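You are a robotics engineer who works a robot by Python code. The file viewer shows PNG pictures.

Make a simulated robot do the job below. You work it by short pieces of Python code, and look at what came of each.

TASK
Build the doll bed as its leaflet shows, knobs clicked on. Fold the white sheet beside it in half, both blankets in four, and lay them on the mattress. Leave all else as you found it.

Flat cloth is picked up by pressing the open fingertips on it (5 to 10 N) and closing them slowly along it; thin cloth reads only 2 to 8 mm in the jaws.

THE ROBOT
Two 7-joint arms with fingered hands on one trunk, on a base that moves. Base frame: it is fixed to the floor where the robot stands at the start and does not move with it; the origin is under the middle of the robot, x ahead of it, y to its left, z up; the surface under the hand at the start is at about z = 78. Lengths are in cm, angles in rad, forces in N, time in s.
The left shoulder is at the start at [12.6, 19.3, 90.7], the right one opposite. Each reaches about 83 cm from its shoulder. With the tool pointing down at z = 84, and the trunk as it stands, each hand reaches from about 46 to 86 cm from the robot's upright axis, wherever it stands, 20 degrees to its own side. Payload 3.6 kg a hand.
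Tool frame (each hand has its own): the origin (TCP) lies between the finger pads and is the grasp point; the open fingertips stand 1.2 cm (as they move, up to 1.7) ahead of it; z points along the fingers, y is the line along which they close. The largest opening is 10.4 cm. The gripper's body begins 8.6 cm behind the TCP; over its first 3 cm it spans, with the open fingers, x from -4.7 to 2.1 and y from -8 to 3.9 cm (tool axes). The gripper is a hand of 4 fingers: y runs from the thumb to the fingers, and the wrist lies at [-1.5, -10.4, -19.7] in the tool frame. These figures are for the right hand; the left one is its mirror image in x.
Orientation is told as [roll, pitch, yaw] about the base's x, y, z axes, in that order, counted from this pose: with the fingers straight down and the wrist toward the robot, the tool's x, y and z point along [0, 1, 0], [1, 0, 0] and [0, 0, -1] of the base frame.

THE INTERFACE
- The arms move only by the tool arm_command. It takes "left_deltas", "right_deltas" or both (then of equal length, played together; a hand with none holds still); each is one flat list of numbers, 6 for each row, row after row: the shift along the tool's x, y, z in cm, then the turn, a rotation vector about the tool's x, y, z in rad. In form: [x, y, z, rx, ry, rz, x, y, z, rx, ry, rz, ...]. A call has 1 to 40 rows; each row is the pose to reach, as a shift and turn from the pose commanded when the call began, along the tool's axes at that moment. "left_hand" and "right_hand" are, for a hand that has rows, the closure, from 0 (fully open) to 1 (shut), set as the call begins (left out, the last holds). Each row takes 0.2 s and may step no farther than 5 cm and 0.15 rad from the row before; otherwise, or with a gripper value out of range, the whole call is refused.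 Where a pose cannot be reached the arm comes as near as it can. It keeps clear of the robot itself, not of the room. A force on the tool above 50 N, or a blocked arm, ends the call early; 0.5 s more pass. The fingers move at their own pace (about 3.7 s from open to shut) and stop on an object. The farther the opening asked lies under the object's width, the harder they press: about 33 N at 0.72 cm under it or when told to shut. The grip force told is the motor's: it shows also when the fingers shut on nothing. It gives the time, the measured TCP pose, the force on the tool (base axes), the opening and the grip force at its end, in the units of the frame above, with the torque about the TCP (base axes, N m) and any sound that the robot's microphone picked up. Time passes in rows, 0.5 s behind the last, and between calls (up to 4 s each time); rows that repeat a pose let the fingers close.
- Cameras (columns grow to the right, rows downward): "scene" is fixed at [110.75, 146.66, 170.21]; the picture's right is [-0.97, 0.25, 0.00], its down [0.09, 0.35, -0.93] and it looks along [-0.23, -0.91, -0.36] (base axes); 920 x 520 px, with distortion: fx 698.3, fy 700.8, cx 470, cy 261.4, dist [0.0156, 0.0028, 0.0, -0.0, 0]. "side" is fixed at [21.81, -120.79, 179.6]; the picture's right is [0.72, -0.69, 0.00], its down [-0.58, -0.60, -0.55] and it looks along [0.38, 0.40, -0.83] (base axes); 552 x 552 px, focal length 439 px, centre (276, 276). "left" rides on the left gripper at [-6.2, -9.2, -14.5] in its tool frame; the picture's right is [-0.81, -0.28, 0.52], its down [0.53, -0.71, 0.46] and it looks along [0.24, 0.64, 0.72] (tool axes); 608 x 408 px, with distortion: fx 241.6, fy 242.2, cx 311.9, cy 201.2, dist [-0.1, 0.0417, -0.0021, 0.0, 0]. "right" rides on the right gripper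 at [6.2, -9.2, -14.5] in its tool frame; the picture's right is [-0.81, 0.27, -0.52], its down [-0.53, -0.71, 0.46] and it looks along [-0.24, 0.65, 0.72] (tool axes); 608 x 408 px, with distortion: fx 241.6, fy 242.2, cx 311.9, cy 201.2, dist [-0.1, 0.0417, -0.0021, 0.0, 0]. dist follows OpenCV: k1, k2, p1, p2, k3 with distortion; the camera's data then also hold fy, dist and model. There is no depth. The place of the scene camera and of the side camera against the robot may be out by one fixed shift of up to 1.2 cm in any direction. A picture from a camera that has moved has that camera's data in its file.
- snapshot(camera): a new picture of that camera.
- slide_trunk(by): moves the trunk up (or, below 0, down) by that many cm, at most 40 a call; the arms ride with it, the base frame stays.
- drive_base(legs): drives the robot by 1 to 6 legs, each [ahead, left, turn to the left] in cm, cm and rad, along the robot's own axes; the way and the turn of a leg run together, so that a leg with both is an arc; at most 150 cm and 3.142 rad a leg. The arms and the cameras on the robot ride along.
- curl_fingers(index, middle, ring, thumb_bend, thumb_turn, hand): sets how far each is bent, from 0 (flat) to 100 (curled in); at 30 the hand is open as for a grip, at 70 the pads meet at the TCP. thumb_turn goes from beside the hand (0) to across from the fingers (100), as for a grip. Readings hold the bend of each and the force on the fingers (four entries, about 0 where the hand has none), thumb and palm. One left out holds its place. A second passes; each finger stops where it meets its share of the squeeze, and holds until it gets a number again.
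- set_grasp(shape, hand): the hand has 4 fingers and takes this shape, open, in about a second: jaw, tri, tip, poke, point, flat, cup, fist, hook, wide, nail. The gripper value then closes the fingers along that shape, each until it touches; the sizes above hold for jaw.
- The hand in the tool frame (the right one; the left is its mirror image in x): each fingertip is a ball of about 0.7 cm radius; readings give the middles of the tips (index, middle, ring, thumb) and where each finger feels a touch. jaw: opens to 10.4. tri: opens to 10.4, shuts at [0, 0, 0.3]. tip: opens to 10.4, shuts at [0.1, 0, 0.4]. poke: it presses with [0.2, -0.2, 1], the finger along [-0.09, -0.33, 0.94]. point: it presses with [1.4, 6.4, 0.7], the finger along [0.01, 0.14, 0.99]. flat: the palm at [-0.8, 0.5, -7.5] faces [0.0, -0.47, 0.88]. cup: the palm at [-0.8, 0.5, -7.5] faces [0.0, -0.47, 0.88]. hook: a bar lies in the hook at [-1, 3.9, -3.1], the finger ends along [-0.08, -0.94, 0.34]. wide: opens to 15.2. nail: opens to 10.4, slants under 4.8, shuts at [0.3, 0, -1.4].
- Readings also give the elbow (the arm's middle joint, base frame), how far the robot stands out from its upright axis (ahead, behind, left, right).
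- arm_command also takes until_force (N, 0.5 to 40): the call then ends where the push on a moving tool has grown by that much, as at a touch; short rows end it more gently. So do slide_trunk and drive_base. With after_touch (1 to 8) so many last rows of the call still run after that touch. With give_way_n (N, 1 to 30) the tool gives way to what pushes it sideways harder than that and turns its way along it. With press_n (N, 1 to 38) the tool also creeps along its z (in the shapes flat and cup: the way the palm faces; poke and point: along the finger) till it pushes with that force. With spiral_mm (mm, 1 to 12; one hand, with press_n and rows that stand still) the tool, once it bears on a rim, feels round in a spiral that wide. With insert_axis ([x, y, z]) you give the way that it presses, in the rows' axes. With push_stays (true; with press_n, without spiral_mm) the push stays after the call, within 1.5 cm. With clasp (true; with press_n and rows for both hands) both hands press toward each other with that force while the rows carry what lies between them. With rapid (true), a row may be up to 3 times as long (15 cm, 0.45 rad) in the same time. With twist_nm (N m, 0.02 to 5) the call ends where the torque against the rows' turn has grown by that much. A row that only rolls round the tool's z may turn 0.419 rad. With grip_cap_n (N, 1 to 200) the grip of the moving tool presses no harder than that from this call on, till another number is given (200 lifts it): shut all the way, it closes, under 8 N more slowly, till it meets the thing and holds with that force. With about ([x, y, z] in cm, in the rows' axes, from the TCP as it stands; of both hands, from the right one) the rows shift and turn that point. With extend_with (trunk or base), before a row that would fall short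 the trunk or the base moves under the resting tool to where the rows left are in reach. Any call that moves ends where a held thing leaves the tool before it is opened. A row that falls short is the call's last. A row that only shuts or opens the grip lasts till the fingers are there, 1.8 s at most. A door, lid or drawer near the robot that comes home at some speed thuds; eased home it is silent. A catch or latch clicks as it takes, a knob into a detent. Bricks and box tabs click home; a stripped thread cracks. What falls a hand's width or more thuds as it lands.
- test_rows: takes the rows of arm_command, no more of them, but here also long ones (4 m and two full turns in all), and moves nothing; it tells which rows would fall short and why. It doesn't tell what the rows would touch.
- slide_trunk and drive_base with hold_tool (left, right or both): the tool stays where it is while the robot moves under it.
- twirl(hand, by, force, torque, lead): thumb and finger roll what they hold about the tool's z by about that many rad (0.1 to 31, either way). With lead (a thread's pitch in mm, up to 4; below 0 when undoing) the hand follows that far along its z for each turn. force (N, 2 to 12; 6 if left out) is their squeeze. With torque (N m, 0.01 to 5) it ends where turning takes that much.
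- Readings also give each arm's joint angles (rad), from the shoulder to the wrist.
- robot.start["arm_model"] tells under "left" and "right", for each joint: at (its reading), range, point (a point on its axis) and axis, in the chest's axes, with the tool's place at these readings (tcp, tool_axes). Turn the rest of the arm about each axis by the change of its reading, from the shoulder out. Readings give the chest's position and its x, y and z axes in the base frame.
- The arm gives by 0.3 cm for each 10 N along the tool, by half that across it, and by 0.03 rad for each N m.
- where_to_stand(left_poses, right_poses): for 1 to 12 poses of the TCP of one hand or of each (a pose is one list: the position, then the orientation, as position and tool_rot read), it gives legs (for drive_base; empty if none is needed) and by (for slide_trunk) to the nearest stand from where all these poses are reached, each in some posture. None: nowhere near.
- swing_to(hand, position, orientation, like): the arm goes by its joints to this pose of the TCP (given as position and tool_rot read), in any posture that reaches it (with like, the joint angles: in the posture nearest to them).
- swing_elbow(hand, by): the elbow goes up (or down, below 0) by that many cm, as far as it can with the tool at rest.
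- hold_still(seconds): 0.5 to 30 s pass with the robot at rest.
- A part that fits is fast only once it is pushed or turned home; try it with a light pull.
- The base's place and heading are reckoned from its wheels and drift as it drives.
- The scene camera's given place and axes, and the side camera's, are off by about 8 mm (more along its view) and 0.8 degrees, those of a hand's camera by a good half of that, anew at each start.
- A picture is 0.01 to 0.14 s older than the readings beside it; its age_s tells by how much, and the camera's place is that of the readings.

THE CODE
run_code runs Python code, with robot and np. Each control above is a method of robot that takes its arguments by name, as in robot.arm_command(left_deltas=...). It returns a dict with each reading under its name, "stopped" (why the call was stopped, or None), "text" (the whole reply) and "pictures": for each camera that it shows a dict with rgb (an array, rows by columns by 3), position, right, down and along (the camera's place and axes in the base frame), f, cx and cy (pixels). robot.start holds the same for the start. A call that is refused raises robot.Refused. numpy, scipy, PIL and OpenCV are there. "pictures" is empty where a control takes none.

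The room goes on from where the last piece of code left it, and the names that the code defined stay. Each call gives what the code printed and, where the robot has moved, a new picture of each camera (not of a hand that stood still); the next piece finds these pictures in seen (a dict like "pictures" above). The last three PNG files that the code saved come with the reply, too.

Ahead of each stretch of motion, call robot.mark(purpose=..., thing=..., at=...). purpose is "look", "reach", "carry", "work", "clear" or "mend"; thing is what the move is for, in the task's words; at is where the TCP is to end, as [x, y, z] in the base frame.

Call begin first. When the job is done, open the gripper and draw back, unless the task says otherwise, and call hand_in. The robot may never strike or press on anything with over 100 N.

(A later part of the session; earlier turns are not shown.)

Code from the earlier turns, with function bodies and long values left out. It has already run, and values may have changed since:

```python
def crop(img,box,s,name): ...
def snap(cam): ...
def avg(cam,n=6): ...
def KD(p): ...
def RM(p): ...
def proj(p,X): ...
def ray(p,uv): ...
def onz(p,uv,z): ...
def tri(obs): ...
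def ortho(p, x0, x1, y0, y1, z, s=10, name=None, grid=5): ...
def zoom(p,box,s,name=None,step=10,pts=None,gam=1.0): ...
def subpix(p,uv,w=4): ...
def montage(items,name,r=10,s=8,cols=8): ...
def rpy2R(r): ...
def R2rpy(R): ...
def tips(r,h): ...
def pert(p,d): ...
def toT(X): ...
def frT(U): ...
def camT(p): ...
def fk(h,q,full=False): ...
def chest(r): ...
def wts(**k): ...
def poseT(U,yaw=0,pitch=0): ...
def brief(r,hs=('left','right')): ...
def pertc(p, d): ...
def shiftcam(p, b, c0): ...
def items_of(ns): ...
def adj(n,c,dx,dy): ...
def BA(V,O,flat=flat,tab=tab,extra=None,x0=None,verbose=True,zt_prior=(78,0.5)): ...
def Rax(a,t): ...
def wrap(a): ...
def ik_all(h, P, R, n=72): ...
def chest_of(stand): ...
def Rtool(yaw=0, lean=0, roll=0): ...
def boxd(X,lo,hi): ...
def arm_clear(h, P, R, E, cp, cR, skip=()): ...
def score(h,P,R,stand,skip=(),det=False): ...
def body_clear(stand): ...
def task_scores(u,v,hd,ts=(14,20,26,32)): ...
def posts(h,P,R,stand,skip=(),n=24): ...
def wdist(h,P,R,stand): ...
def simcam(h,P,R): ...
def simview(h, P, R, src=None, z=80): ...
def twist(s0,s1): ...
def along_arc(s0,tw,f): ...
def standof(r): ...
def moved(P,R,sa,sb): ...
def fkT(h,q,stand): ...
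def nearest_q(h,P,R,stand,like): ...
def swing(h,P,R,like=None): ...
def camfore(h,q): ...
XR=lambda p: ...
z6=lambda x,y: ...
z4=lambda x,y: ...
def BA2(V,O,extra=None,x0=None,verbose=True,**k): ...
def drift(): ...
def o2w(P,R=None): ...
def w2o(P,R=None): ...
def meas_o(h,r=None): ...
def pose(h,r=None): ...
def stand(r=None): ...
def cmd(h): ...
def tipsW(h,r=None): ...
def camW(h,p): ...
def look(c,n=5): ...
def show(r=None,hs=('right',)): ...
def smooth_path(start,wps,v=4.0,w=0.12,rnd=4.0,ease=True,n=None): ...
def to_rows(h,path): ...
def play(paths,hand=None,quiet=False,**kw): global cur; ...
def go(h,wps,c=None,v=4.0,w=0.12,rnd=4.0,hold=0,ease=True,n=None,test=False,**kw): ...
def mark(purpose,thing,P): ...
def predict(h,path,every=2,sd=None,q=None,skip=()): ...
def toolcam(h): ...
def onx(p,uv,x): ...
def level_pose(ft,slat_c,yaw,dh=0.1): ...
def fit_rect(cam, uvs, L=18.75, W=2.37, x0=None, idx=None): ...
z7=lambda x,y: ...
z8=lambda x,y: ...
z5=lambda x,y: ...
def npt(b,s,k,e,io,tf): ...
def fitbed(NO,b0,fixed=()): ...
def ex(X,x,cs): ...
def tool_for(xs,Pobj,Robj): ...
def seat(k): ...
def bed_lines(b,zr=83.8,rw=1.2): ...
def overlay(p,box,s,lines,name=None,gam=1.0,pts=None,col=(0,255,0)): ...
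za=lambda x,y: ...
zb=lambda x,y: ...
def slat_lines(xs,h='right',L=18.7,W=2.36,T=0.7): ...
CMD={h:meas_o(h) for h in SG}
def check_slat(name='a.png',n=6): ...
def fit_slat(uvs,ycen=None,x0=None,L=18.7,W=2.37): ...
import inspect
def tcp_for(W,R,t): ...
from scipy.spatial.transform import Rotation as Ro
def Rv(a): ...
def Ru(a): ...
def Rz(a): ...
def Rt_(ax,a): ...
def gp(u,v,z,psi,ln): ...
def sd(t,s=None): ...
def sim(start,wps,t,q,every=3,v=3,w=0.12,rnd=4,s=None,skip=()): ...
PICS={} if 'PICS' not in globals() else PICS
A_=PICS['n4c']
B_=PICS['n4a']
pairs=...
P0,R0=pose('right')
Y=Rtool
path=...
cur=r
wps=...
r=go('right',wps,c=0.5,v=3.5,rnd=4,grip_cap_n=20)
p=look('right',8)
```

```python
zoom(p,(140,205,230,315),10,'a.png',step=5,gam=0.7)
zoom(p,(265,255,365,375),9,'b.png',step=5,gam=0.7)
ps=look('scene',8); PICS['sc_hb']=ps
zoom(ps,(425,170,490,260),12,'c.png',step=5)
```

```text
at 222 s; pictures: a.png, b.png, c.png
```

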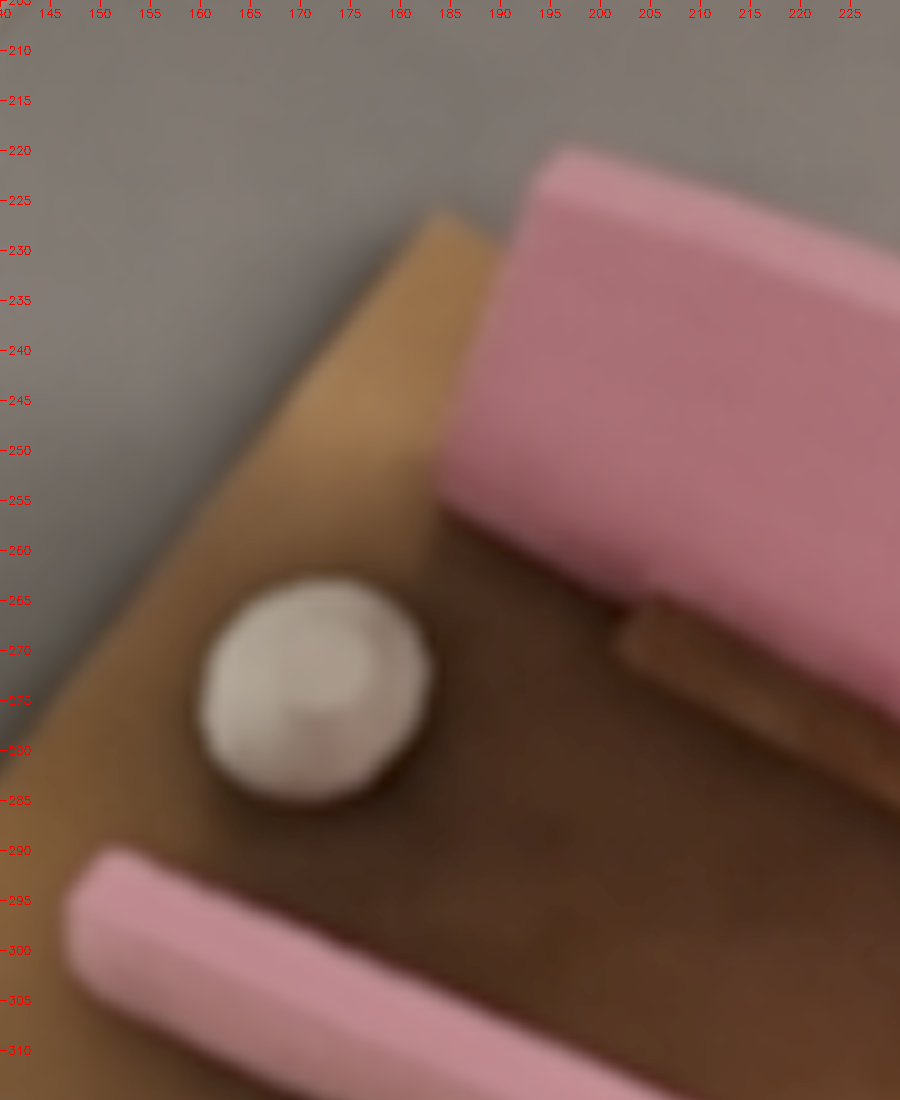

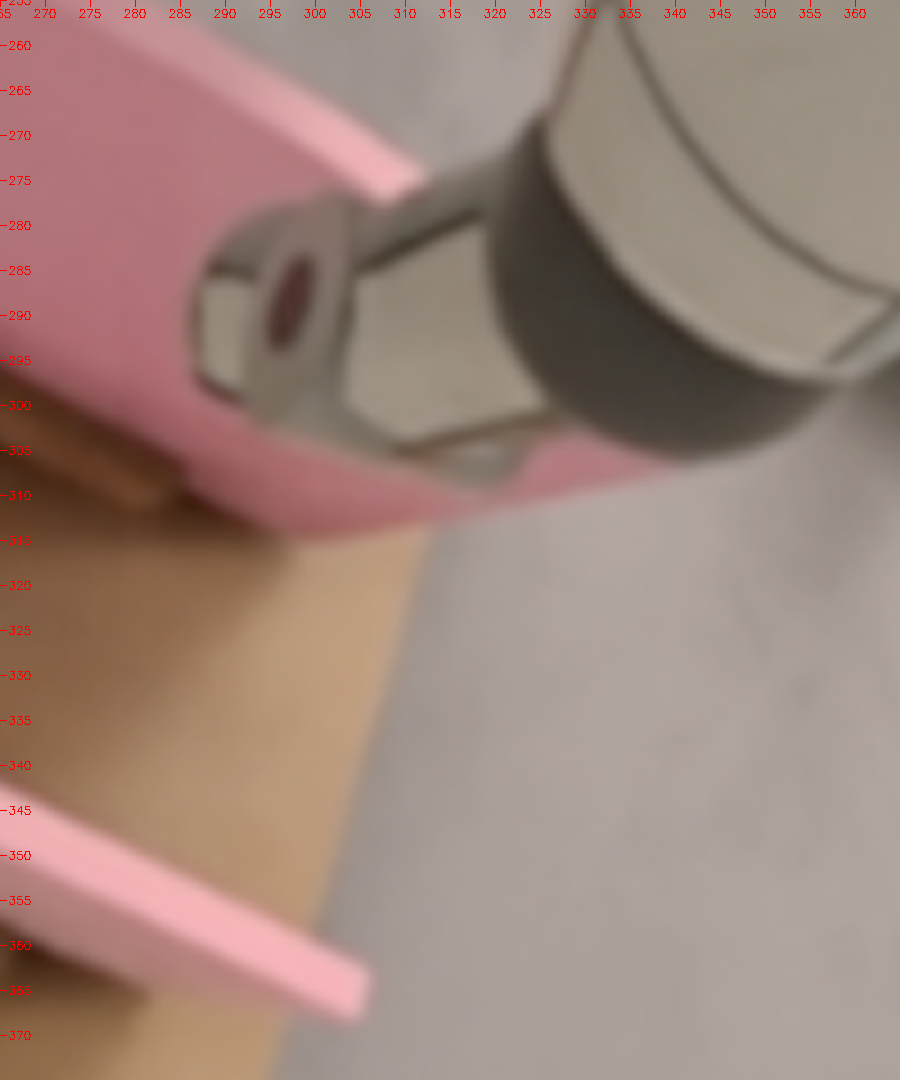

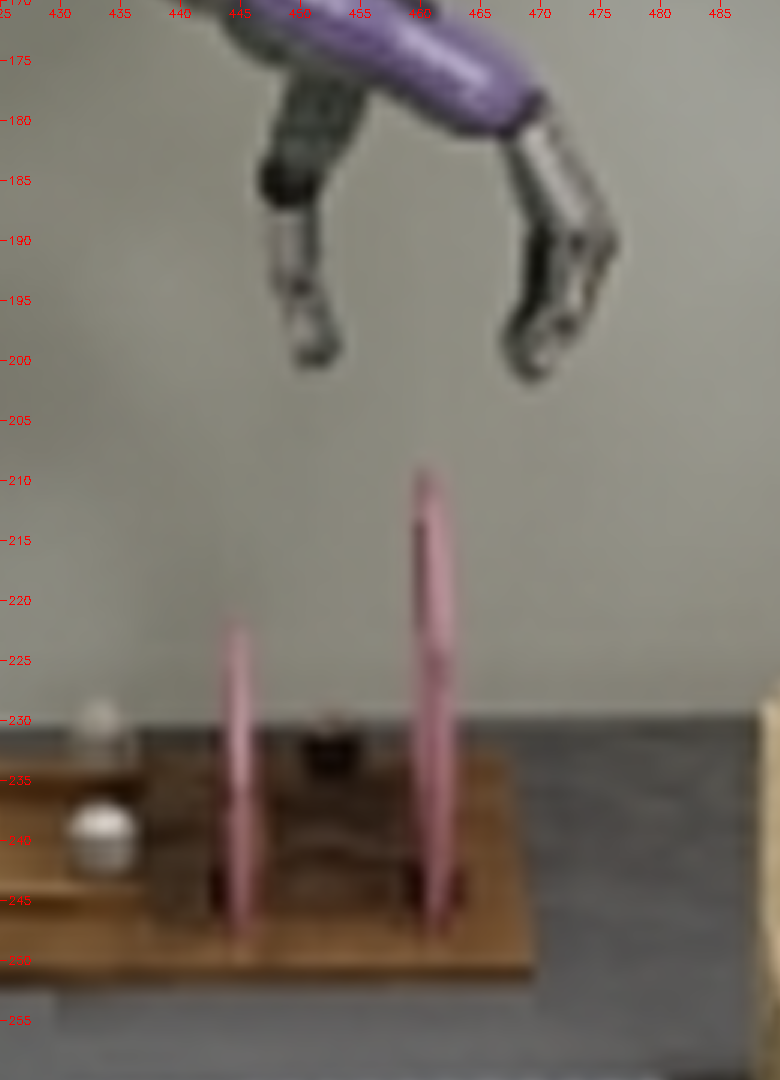

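```python
b1=onz(p,(183.4,254.7),78.85)[0]; b2=onz(p,(299.0,315.6),78.85)[0]
print('bottom',b1,b2,np.linalg.norm(b1-b2))
for z in (88.3,88.7,89.1): print(z,onz(p,(193.3,223.8),z),onz(p,(196.6,218.9),z))
for z in (84,84.4,84.8): print(z,'short',onz(p,(146.3,295.0),z),onz(p,(151.0,289.2),z),onz(p,(305,368.8),z),onz(p,(306.4,362.7),z))
print('short bottom',onz(p,(148,303.5),78.85),onz(p,(282,366),78.85))
# arch on the far face plane
n=np.array([1,0.018*0,0.]); 
def on_plane(p,uv,P,n):
    o,d=ray(p,uv); d=np.ravel(d); o=np.ravel(o); return o+d*((P-o)@n)/(d@n)
d=b2-b1; d/=np.linalg.norm(d); n=np.array([d[1],-d[0],0])
print(n)
for uv in [(193.3,223.8),(230,236.8),(280,260.5),(305,276.3),(340,306.4)]: print(uv,on_plane(p,uv,b1,n))
for k,uv in (('k3',(172.3,271.7)),): print(k,onz(p,uv,81.1))
```

```text
bottom [  67.3  -111.03   78.85] [ 67.73 -93.25  78.85] 17.787634251488626
88.3 [[  67.01 -111.25   88.3 ]] [[  66.41 -111.26   88.3 ]]
88.7 [[  67.18 -111.2    88.7 ]] [[  66.59 -111.22   88.7 ]]
89.1 [[  67.35 -111.16   89.1 ]] [[  66.76 -111.18   89.1 ]]
84 short [[  73.69 -111.45   84.  ]] [[  73.08 -111.4    84.  ]] [[ 74.2  -93.07  84.  ]] [[ 73.58 -93.09  84.  ]]
84.4 short [[  73.73 -111.41   84.4 ]] [[  73.13 -111.36   84.4 ]] [[ 74.24 -93.3   84.4 ]] [[ 73.62 -93.32  84.4 ]]
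84.8 short [[  73.78 -111.38   84.8 ]] [[  73.19 -111.33   84.8 ]] [[ 74.28 -93.52  84.8 ]] [[ 73.67 -93.54  84.8 ]]
short bottom [[  73.79 -111.27   78.85]] [[ 74.36 -93.5   78.85]]
[ 1.   -0.02  0.  ]
Traceback (most recent call last):
  File "code128", line 12, in <module>
    for uv in [(193.3,223.8),(230,236.8),(280,260.5),(305,276.3),(340,306.4)]: print(uv,on_plane(p,uv,b1,n))
                                                                                        ~~~~~~~~^^^^^^^^^^^
  File "code128", line 9, in on_plane
    o,d=ray(p,uv); d=np.ravel(d); o=np.ravel(o); return o+d*((P-o)@n)/(d@n)
    ^^^
ValueError: not enough values to unpack (expected 2, got 1)
at 222 s; pictures: none, as the robot has not moved
```

```python
def on_plane(p,uv,P,n):
    o=np.array(p['position']); d=np.ravel(ray(p,uv)); return o+d*((np.array(P)-o)@n)/(d@n)
for uv in [(193.3,223.8),(230,236.8),(280,260.5),(305,276.3),(340,306.4)]: print(uv,on_plane(p,uv,b1,n))
CMD['right']=meas_o('right')
Rg=Y(np.pi-0.024); G=np.array([67.19,-102.15,89.5])
mark('reach','headboard',G)
r=go('right',[(G+[0,0,4],Rg),(G,Rg)],c=0.76,v=1.5,rnd=1)
p=look('right',8); PICS['hb2']=p
zoom(p,(150,120,420,380),4,'a.png',step=10,gam=0.8)
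```

```text
(193.3, 223.8) [  67.3  -111.18   88.97]
(230, 236.8) [  67.38 -107.72   90.64]
(280, 260.5) [  67.5  -102.75   91.61]
(305, 276.3) [ 67.57 -99.72  91.3 ]
(340, 306.4) [ 67.73 -93.46  88.86]
t 223.5 stopped: None | trunk 23.7
 right P [  67.19 -102.12   89.43] rpy [0.002 0.002 3.121] F [-0.07  0.39  0.6 ] Tq [-0.05 -0.03  0.03] w 2.34 g 0.0 ff [0.0, 0.1, 0.0, 0.1, 0.0, 0.0]
   q [ 2.12  1.28 -1.78  1.78  2.1  -1.7  -2.07] elb [  61.34 -124.12  114.5 ] camfore [6.4 7. ]
  > right joints allow a turn about the tool's z of: [2.443, -1.396]
  > stops so far: 1
at 223 s; pictures: scene, right, side, a.png
```

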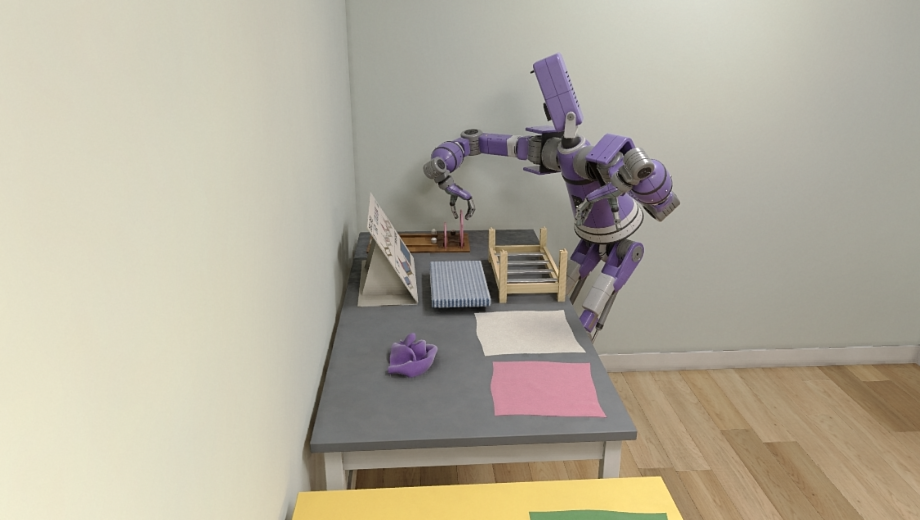

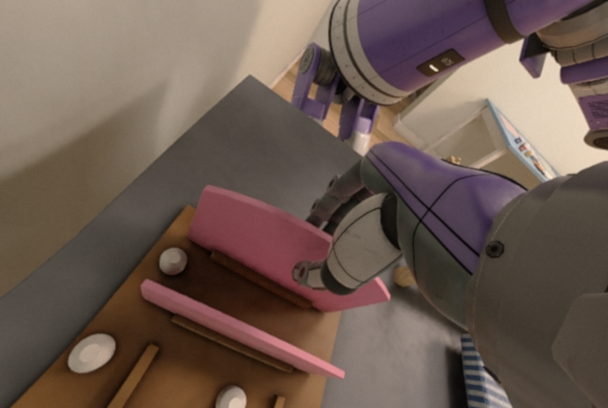

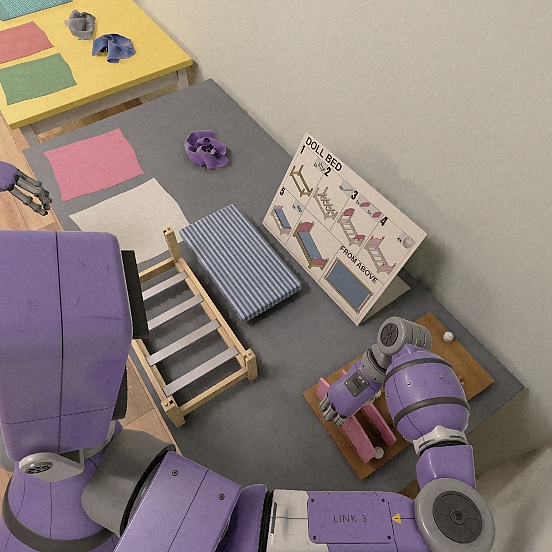

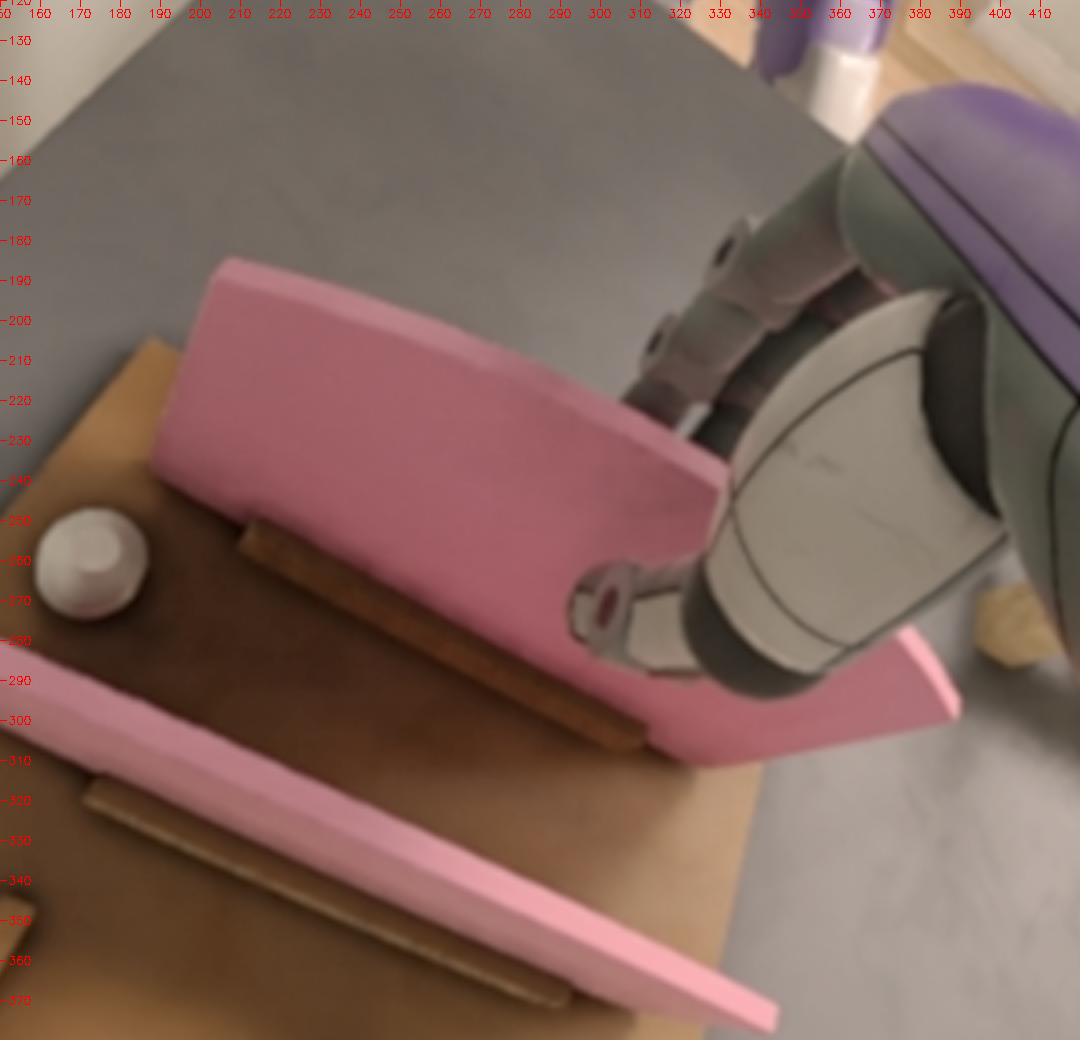

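```python
CMD['right']=meas_o('right'); P,R=pose('right')
r=play({'right':[(P,R)]*6},{'right':1.0},grip_cap_n=15)
p=look('right',6); PICS['hb3']=p
mark('carry','headboard',(47.65,-43.3,106))
r=go('right',[(P+[0,0,4],R)],v=0.9)
p=look('right',8); PICS['hb4']=p
from PIL import Image
def quad(p,pts,hw=14,s=14,name='a.png',gam=0.8):
    ims=[]
    for (x,y) in pts:
        x=int(round(x));y=int(round(y))
        zoom(p,(x-hw,y-hw,x+hw,y+hw),s,'_t.png',step=5,gam=gam); ims.append(Image.open('_t.png').copy())
    w=ims[0].size[0]; n=len(ims); c=2 if n<=4 else 3
    M=Image.new('RGB',(w*c,w*((n+c-1)//c)))
    for i,im in enumerate(ims): M.paste(im,((i%c)*w,(i//c)*w))
    M.save(name); import os; os.remove('_t.png')
quad(p,[(205,187),(389,297),(188,237),(326,311)],hw=18,s=14)
```

```text
t 225.8 stopped: None | trunk 23.7
 right P [  67.15 -102.11   89.5 ] rpy [0.002 0.002 3.121] F [ 0.05 -0.3   0.9 ] Tq [-0.02 -0.01  0.02] w 0.00 g 15.2 ff [12.4, 1.5, 2.2, 0.0, 15.9, 0.1]
   q [ 2.12  1.28 -1.78  1.78  2.1  -1.7  -2.07] elb [  61.34 -124.12  114.5 ] camfore [6.4 7. ]
  > left_mean force: [0.24, -0.08, 0.23]
  > right_mean force: [0.12, 0.11, 0.91]
  > right_touch: [[0.42, -0.03, 0.44], [-1.07, -0.04, 0.29], [-2.73, 0.07, 0.1], [-0.03, -0.54, 0.32]]
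  > right joints allow a turn about the tool's z of: [2.443, -1.396]
  > stops so far: 1
t 227.5 stopped: None | trunk 23.6
 right P [  67.17 -102.13   93.45] rpy [0.    0.004 3.121] F [-0.03  0.2  -0.6 ] Tq [-0.03  0.    0.01] w 0.00 g 14.9 ff [12.5, 1.4, 2.5, 0.0, 16.4, 0.0]
   q [ 2.25  1.29 -1.81  1.8   2.17 -1.78 -2.02] elb [  61.1  -124.47  115.8 ] camfore [6.9 6.4]
  > right_touch: [[0.65, 0.04, 0.36], [-1.09, -0.15, 0.37], [-2.73, -0.08, -0.04], [-0.04, -0.63, 0.3]]
  > right joints allow a turn about the tool's z of: [2.443, -1.396]
  > stops so far: 1
at 227 s; pictures: scene, right, side, a.png
```

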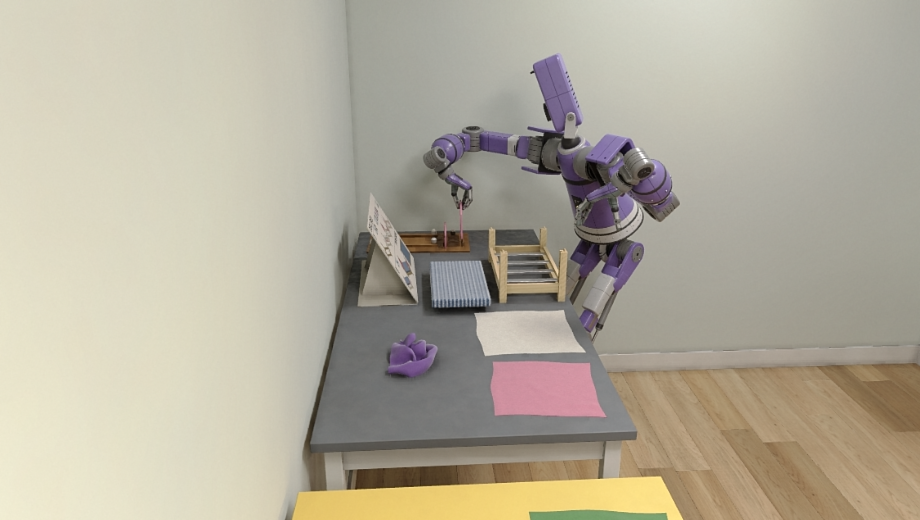

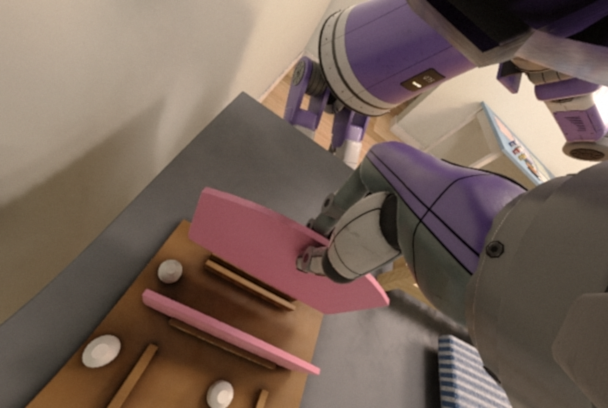

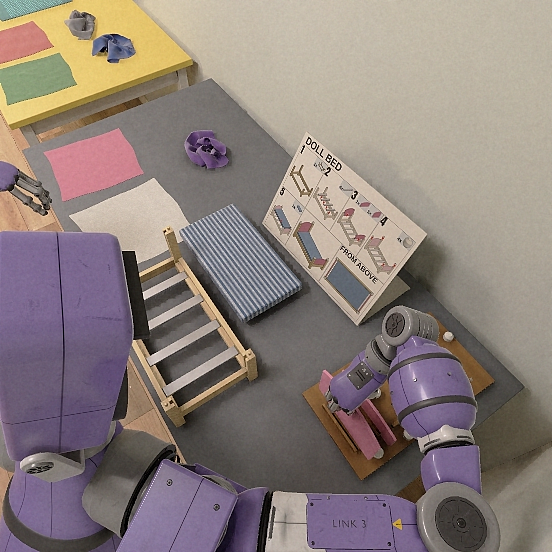

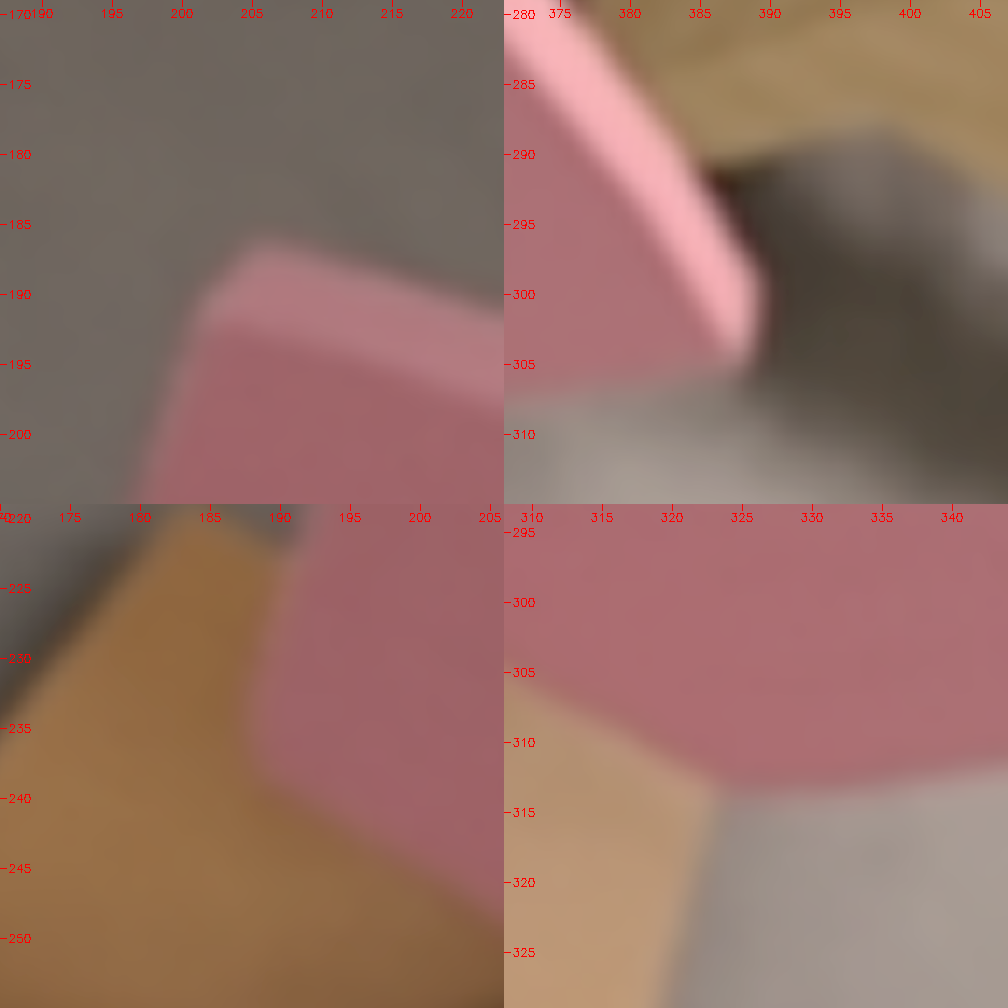

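```python
from scipy.optimize import least_squares
from scipy.ndimage import map_coordinates, gaussian_filter
def edge_search(p,uv,nrm,rng=2.5):
    im=np.asarray(p['rgb'],float)
    s=np.arange(-rng-1,rng+1.01,0.25); out=[];st=[]
    for (x,y),(nx,ny) in zip(uv,nrm):
        prof=0
        for tt in (-1,0,1):
            xs_=x+s*nx-tt*ny; ys_=y+s*ny+tt*nx
            prof=prof+np.stack([map_coordinates(im[...,c],[ys_,xs_],order=1,mode='nearest') for c in range(3)],1)/3
        g=np.linalg.norm(prof[4:]-prof[:-4],axis=1); ss=s[2:-2]
        g2=g[2:-2]; k=np.argmax(g2)+2
        lo,hi=max(k-3,0),min(k+4,len(g)); w=np.maximum(g[lo:hi]-0.6*g[k],0)
        out.append((w*ss[lo:hi]).sum()/w.sum()); st.append(g[k])
    return np.array(out),np.array(st)
def seg_pts(segs,step=0.5):
    A=[];B=[]
    for a,b in segs:
        a=np.array(a,float);b=np.array(b,float);n=max(2,int(round(np.linalg.norm(b-a)/step))) if np.isscalar(step) else 0
        for t in (np.arange(n)+0.5)/n: A.append(a+(b-a)*t);B.append(a+(b-a)*(t+0.01))
    return np.array(A),np.array(B)
def edge_fit(views,x0,prior=None,it=4,rng=3,minst=6,verbose=True):
    # views: list of (p, fun(x)->(A,B) world points, maskfun or None)
    x=np.array(x0,float)
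    for i in range(it):
        data=[]
        for p,f,mk in views:
            A,B=f(x); a=proj(p,A); b=proj(p,B); t=b-a; t/=np.linalg.norm(t,axis=1)[:,None]; nn=np.c_[-t[:,1],t[:,0]]
            o,stg=edge_search(p,a,nn,rng=max(1.5,rng*(0.7**i)))
            ok=(stg>minst)&(a[:,0]>3)&(a[:,0]<p['rgb'].shape[1]-3)&(a[:,1]>3)&(a[:,1]<p['rgb'].shape[0]-3)
            if mk is not None: ok&=mk(a)
            data.append((a+nn*o[:,None],nn,ok))
        def res(x):
            r=[]
            for (p,f,mk),(m,nn,ok) in zip(views,data):
                r.append((((proj(p,f(x)[0])-m)*nn).sum(1))[ok])
            if prior is not None: r.append(np.atleast_1d(prior(x)))
            return np.concatenate(r)
        s=least_squares(res,x,loss='soft_l1',f_scale=0.4); x=s.x
    if verbose: 
        C=np.linalg.pinv(s.jac.T@s.jac)
        print('fit',np.round(x,3).tolist(),'rms',np.sqrt(np.mean(s.fun**2)).round(2),'n',len(s.fun),'sd',np.round(0.4*np.sqrt(np.diag(C)),3).tolist())
    return x,data
import cv2
HANDPOLY=np.array([(304,212),(300,232),(325,240),(322,243),(292,246),(289,270),(296,284),(320,293),(345,299),(362,293),(400,262),(420,300),(470,345),(490,380),(500,408),(608,408),(608,150),(380,135),(330,172)],np.int32)
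def nohand(a): return np.array([cv2.pointPolygonTest(HANDPOLY,(float(x),float(y)),True)<-1 for x,y in a])
def board_pts(W,H1,H2,T=0.6):
    A=[];B=[]
    def add(f,ts):
        for t in ts: A.append(f(t));B.append(f(t+0.01))
    add(lambda t:(t,-T/2,0),np.linspace(-8,8,33))
    add(lambda t:(W/2,-T/2,-t*H1),np.linspace(0.25,0.93,14))
    add(lambda t:(-W/2,-T/2,-t*H1),np.linspace(0.25,0.93,14))
    Rr=((W/2)**2+(H2-H1)**2)/(2*(H2-H1))
    for y in (T/2,-T/2):
        add(lambda t:(t,y,-(H2-Rr+np.sqrt(Rr**2-t*t))),np.linspace(-8.5,8.5,25))
    return np.array(A,float),np.array(B,float)
def place(AB,P,R): return (AB[0]@R.T+P,AB[1]@R.T+P)
def f_static(x):
    R=Rtool(np.pi+x[2])@Rt_('x',x[3]); return place(board_pts(x[4],x[5],x[6],x[7]),np.array([x[0],x[1],78.85]),R)
def m1(a): return nohand(a)&~((a[:,1]>262)&(a[:,0]>199)&(a[:,0]<290)&(a[:,1]-262>(a[:,0]-205)*0.45))&~((a[:,0]>283)&(a[:,1]>272)&(a[:,1]<308))
def m2(a): return nohand(a)&~((a[:,0]>206)&(a[:,0]<316)&(a[:,1]-243>(a[:,0]-205)*0.5))
xb,dat=edge_fit([(PICS['hb1'],f_static,m1),(PICS['hb2'],f_static,m2)],[67.21,-102.2,-0.024,0,18.0,10.1,12.8,0.6])
def showfit(p,f,x,box,s,name='a.png'):
    zoom(p,box,s,name,step=10,gam=0.8); im=cv2.imread(name)
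    for a in proj(p,f(x)[0]): cv2.circle(im,(int(round((a[0]-box[0]+0.5)*s-0.5)),int(round((a[1]-box[1]+0.5)*s-0.5))),1,(0,255,0),-1)
    cv2.imwrite(name,im)
showfit(PICS['hb2'],f_static,xb,(175,170,400,325),5)
```

```text
fit [67.223, -102.175, -0.024, 0.004, 18.094, 9.855, 12.663, 0.545] rms 0.15 n 115 sd [0.017, 0.018, 0.001, 0.003, 0.044, 0.043, 0.058, 0.012]
at 227 s; pictures: a.png
```

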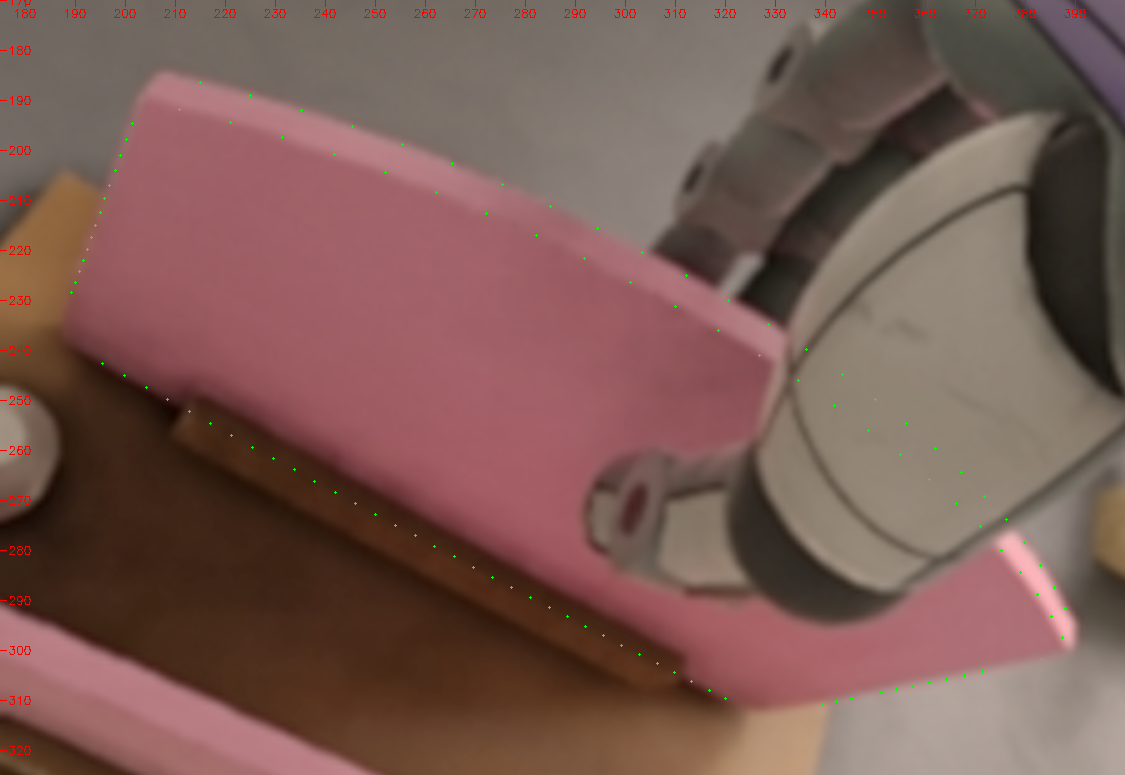

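```python
HB=(18.09,9.86,12.66,0.56)
def rv(v): return Ro.from_rotvec(v).as_matrix()
def inhand(p,PR,geo,x0,mask=nohand,verbose=True):
    AB=board_pts(*geo); P,R=PR
    f=lambda x: place(AB,P+R@x[:3],R@rv(x[3:]))
    ty=np.mean([cur['right_touch'][0][1],cur['right_touch'][3][1]])
    def prior(x):
        Rb=rv(x[3:]); q=Rb.T@(np.array([0.2,ty,0.33])-x[:3]); return q[1]/0.1
    x,d=edge_fit([(p,f,mask)],x0,prior=prior,verbose=verbose)
    return x,f
xh,fh=inhand(PICS['hb4'],pose('right'),HB,[0,-0.3,10.6,0,0,0])
showfit(PICS['hb4'],fh,xh,(175,170,400,325),5)
def tool_for2(x,Pobj,Robj):
    R=Robj@rv(x[3:]).T; return np.array(Pobj,float)-R@x[:3],R
Ph,Rh=tool_for2(xh,(47.66,-43.3,96.9),Y(np.pi/2-0.004)); print(Ph,R2rpy(Rh))
CMD['right']=meas_o('right'); P0,R0=pose('right')
wps=[(P0+[0,1,5],R0),(np.array([67,-84,104.5]),Y(2.6)),(np.array([55,-57,108.5]),Y(1.75)),(Ph+[0,-1.0,1.0],Rh),(Ph,Rh)]
path=go('right',wps,v=3.2,w=0.1,rnd=5,test=True); predict('right',path,every=3)
```

```text
fit [0.036, -0.149, 10.676, -0.014, -0.0, 0.016] rms 0.4 n 87 sd [0.022, 0.015, 0.029, 0.002, 0.004, 0.002]
[ 47.7  -43.   107.57] [0.   0.01 1.58]
27 every row is in reach
right fingertips at the last pose, as now bent (base frame): [[39.1, -51.8, 107.3], [40.8, -52.0, 107.3], [42.5, -52.4, 107.7], [39.5, -53.4, 107.4]]
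0 [  67.17 -102.06   93.77] [ 2.21  1.26 -1.8   1.77  2.17 -1.78 -2.02] elb [  61.15 -124.48  115.97] room 2.0 self 17.1 dq 0.04 cam [7.  6.4]
3 [  67.17 -100.94   98.36] [ 2.35  1.22 -1.83  1.76  2.26 -1.84 -1.95] elb [  61.49 -123.74  117.85] room 2.8 self 16.8 dq 0.05 cam [7.5 5.8]
6 [ 67.08 -92.43 101.52] [ 2.39  1.06 -1.81  1.68  2.38 -1.67 -1.64] elb [  63.65 -119.3   119.83] room 7.2 self 15.3 dq 0.10 cam [8. 5.]
9 [ 66.8  -83.58 104.56] [ 2.4   0.88 -1.76  1.6   2.41 -1.48 -1.33] elb [  65.08 -114.28  121.57] room 12.2 self 13.5 dq 0.11 cam [7.6 5.7]
12 [ 63.03 -75.06 105.82] [ 2.46  0.73 -1.79  1.66  2.38 -1.19 -0.96] elb [  65.25 -109.98  123.96] room 16.5 self 11.9 dq 0.13 cam [5.1 7.9]
15 [ 59.24 -66.54 107.09] [ 2.54  0.52 -1.85  1.65  2.3  -0.94 -0.54] elb [  64.11 -104.04  127.28] room 22.0 self 9.8 dq 0.14 cam [1.7 9.3]
18 [ 55.46 -58.03 108.35] [ 2.65  0.24 -1.94  1.54  2.23 -0.77 -0.12] elb [ 60.37 -96.69 131.07] room 26.3 self 7.5 dq 0.14 cam [-1.5  9.4]
21 [ 50.95 -49.79 108.54] [ 2.65 -0.06 -1.95  1.27  2.22 -0.77  0.09] elb [ 55.35 -88.66 131.14] room 23.1 self 3.1 dq 0.11 cam [-2.6  9.1]
24 [ 47.77 -43.93 108.39] [ 2.61 -0.31 -1.96  0.96  2.25 -0.85  0.13] elb [ 50.45 -83.   129.08] room 22.4 self -1.2 dq 0.09 cam [-2.5  9.1]
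26 [ 47.7  -43.   107.57] [ 2.57 -0.34 -1.95  0.9   2.22 -0.86  0.12] elb [ 50.09 -82.09 127.87] room 21.6 self -1.6 dq 0.02 cam [-2.4  9.2]
at 227 s; pictures: scene, side, a.png
```

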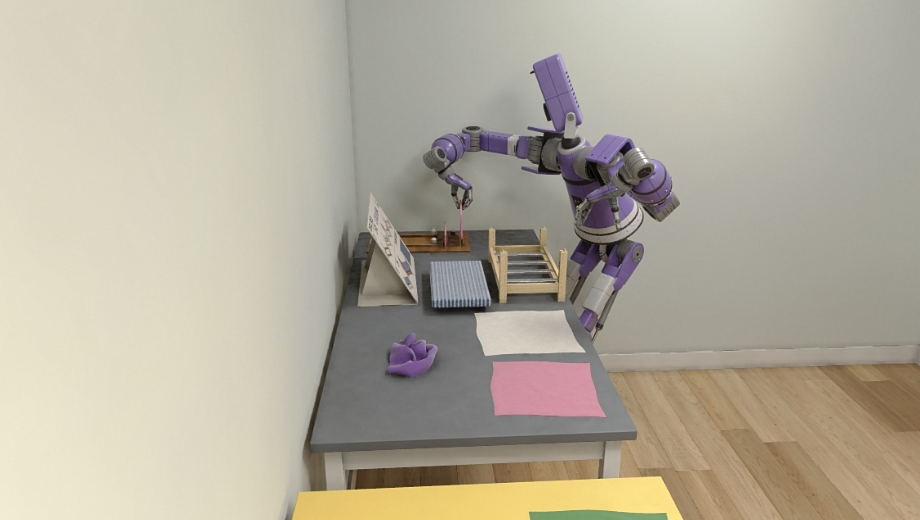

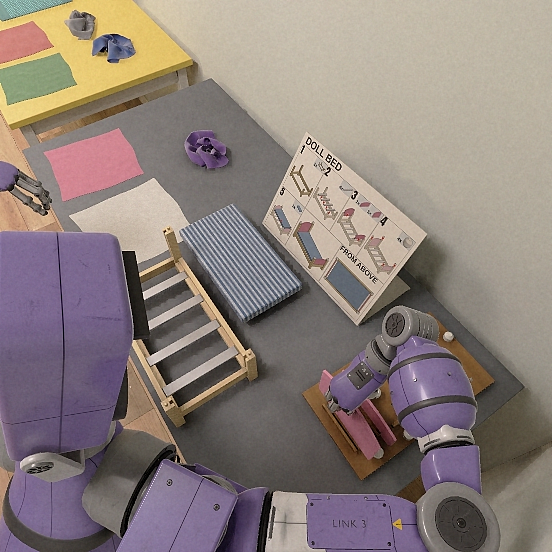

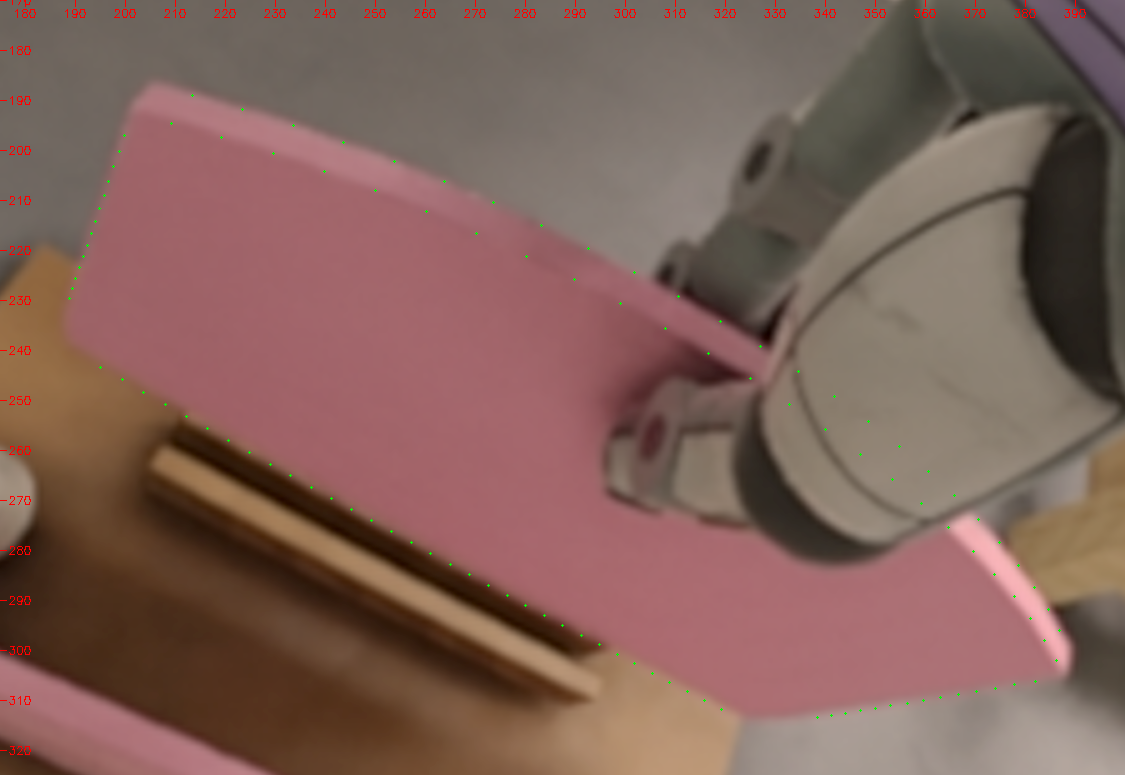

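```python
r=go('right',wps,v=3.2,w=0.1,rnd=5)
p=look('right',8); PICS['hb5']=p
xh,fh=inhand(p,pose('right'),HB,xh)
showfit(p,fh,xh,(160,170,400,345),5)
```

```text
t 233.4 stopped: None | trunk 23.7
 right P [ 47.87 -42.9  107.74] rpy [0.007 0.009 1.578] F [ 0.2   0.03 -0.2 ] Tq [-0.03  0.04  0.01] w 0.00 g 14.6 ff [14.1, 0.5, 2.7, 0.0, 17.2, 0.0]
   q [ 2.44 -0.27 -1.64  0.97  1.79 -1.01  0.26] elb [ 53.5  -81.74 124.7 ] camfore [-2.6  9.1]
  > right_touch: [[0.53, 0.05, 0.44], [-0.92, -0.02, 0.39], [-2.65, -0.13, -0.02], [-0.04, -0.62, 0.31]]
  > right joints allow a turn about the tool's z of: [0.524, -0.349]
  > stops so far: 1
fit [-0.286, 0.03, 10.651, -0.022, -0.024, 0.043] rms 0.34 n 91 sd [0.021, 0.011, 0.028, 0.001, 0.004, 0.002]
at 233 s; pictures: scene, right, side, a.png
```

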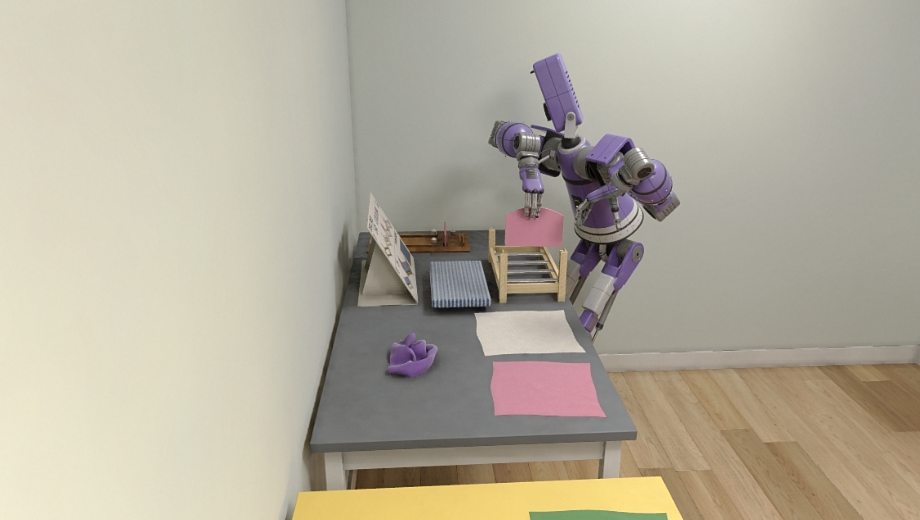

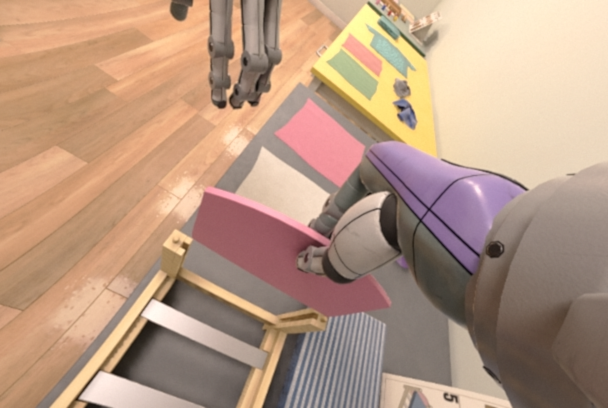

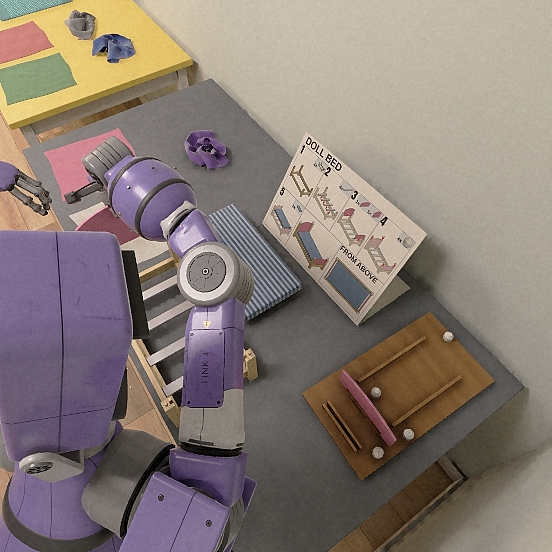

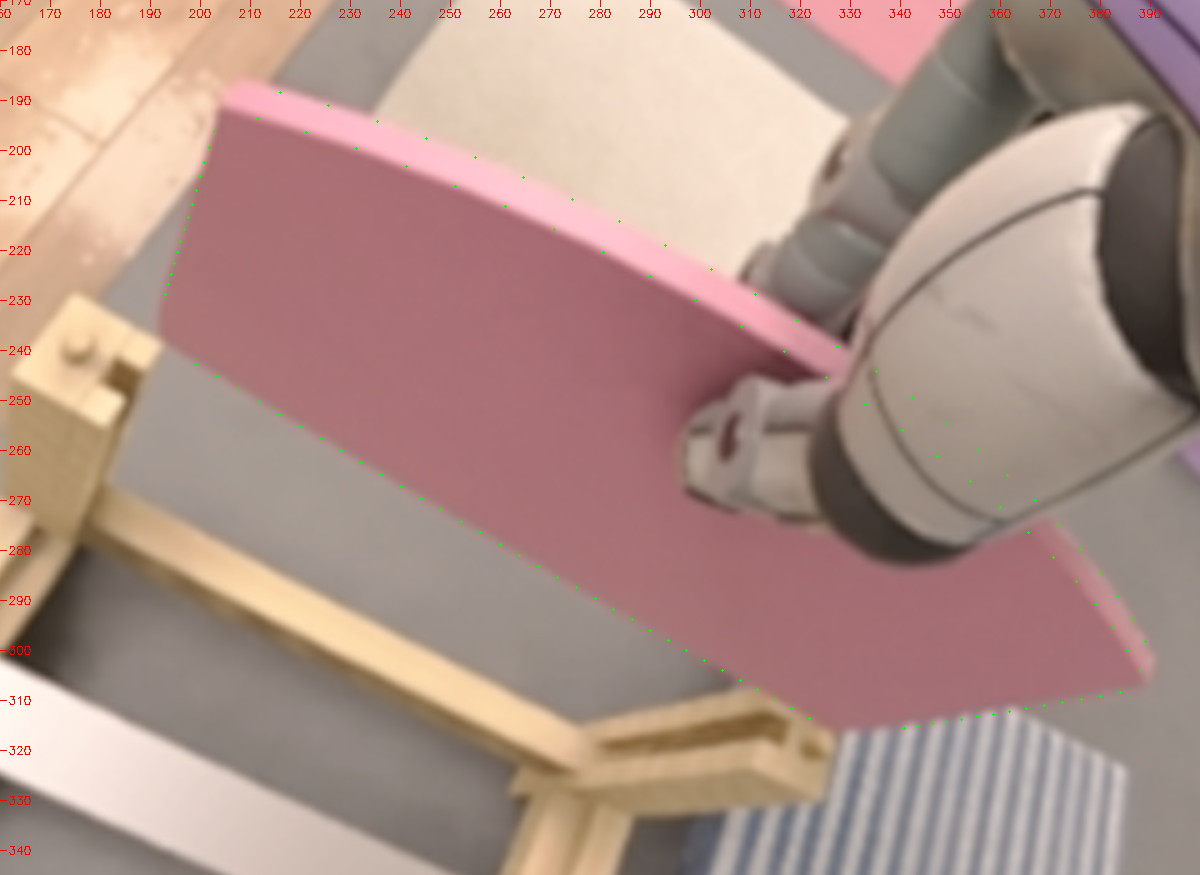

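```python
ortho(p,35.5,41,-46,-40.5,94.95,120,'a.png',0.5)
ortho(p,54,60,-46,-40.5,94.95,120,'b.png',0.5)
ortho(p,36,60,-47,-40,84.05,40,'c.png',1)
```

```text
at 233 s; pictures: a.png, b.png, c.png
```

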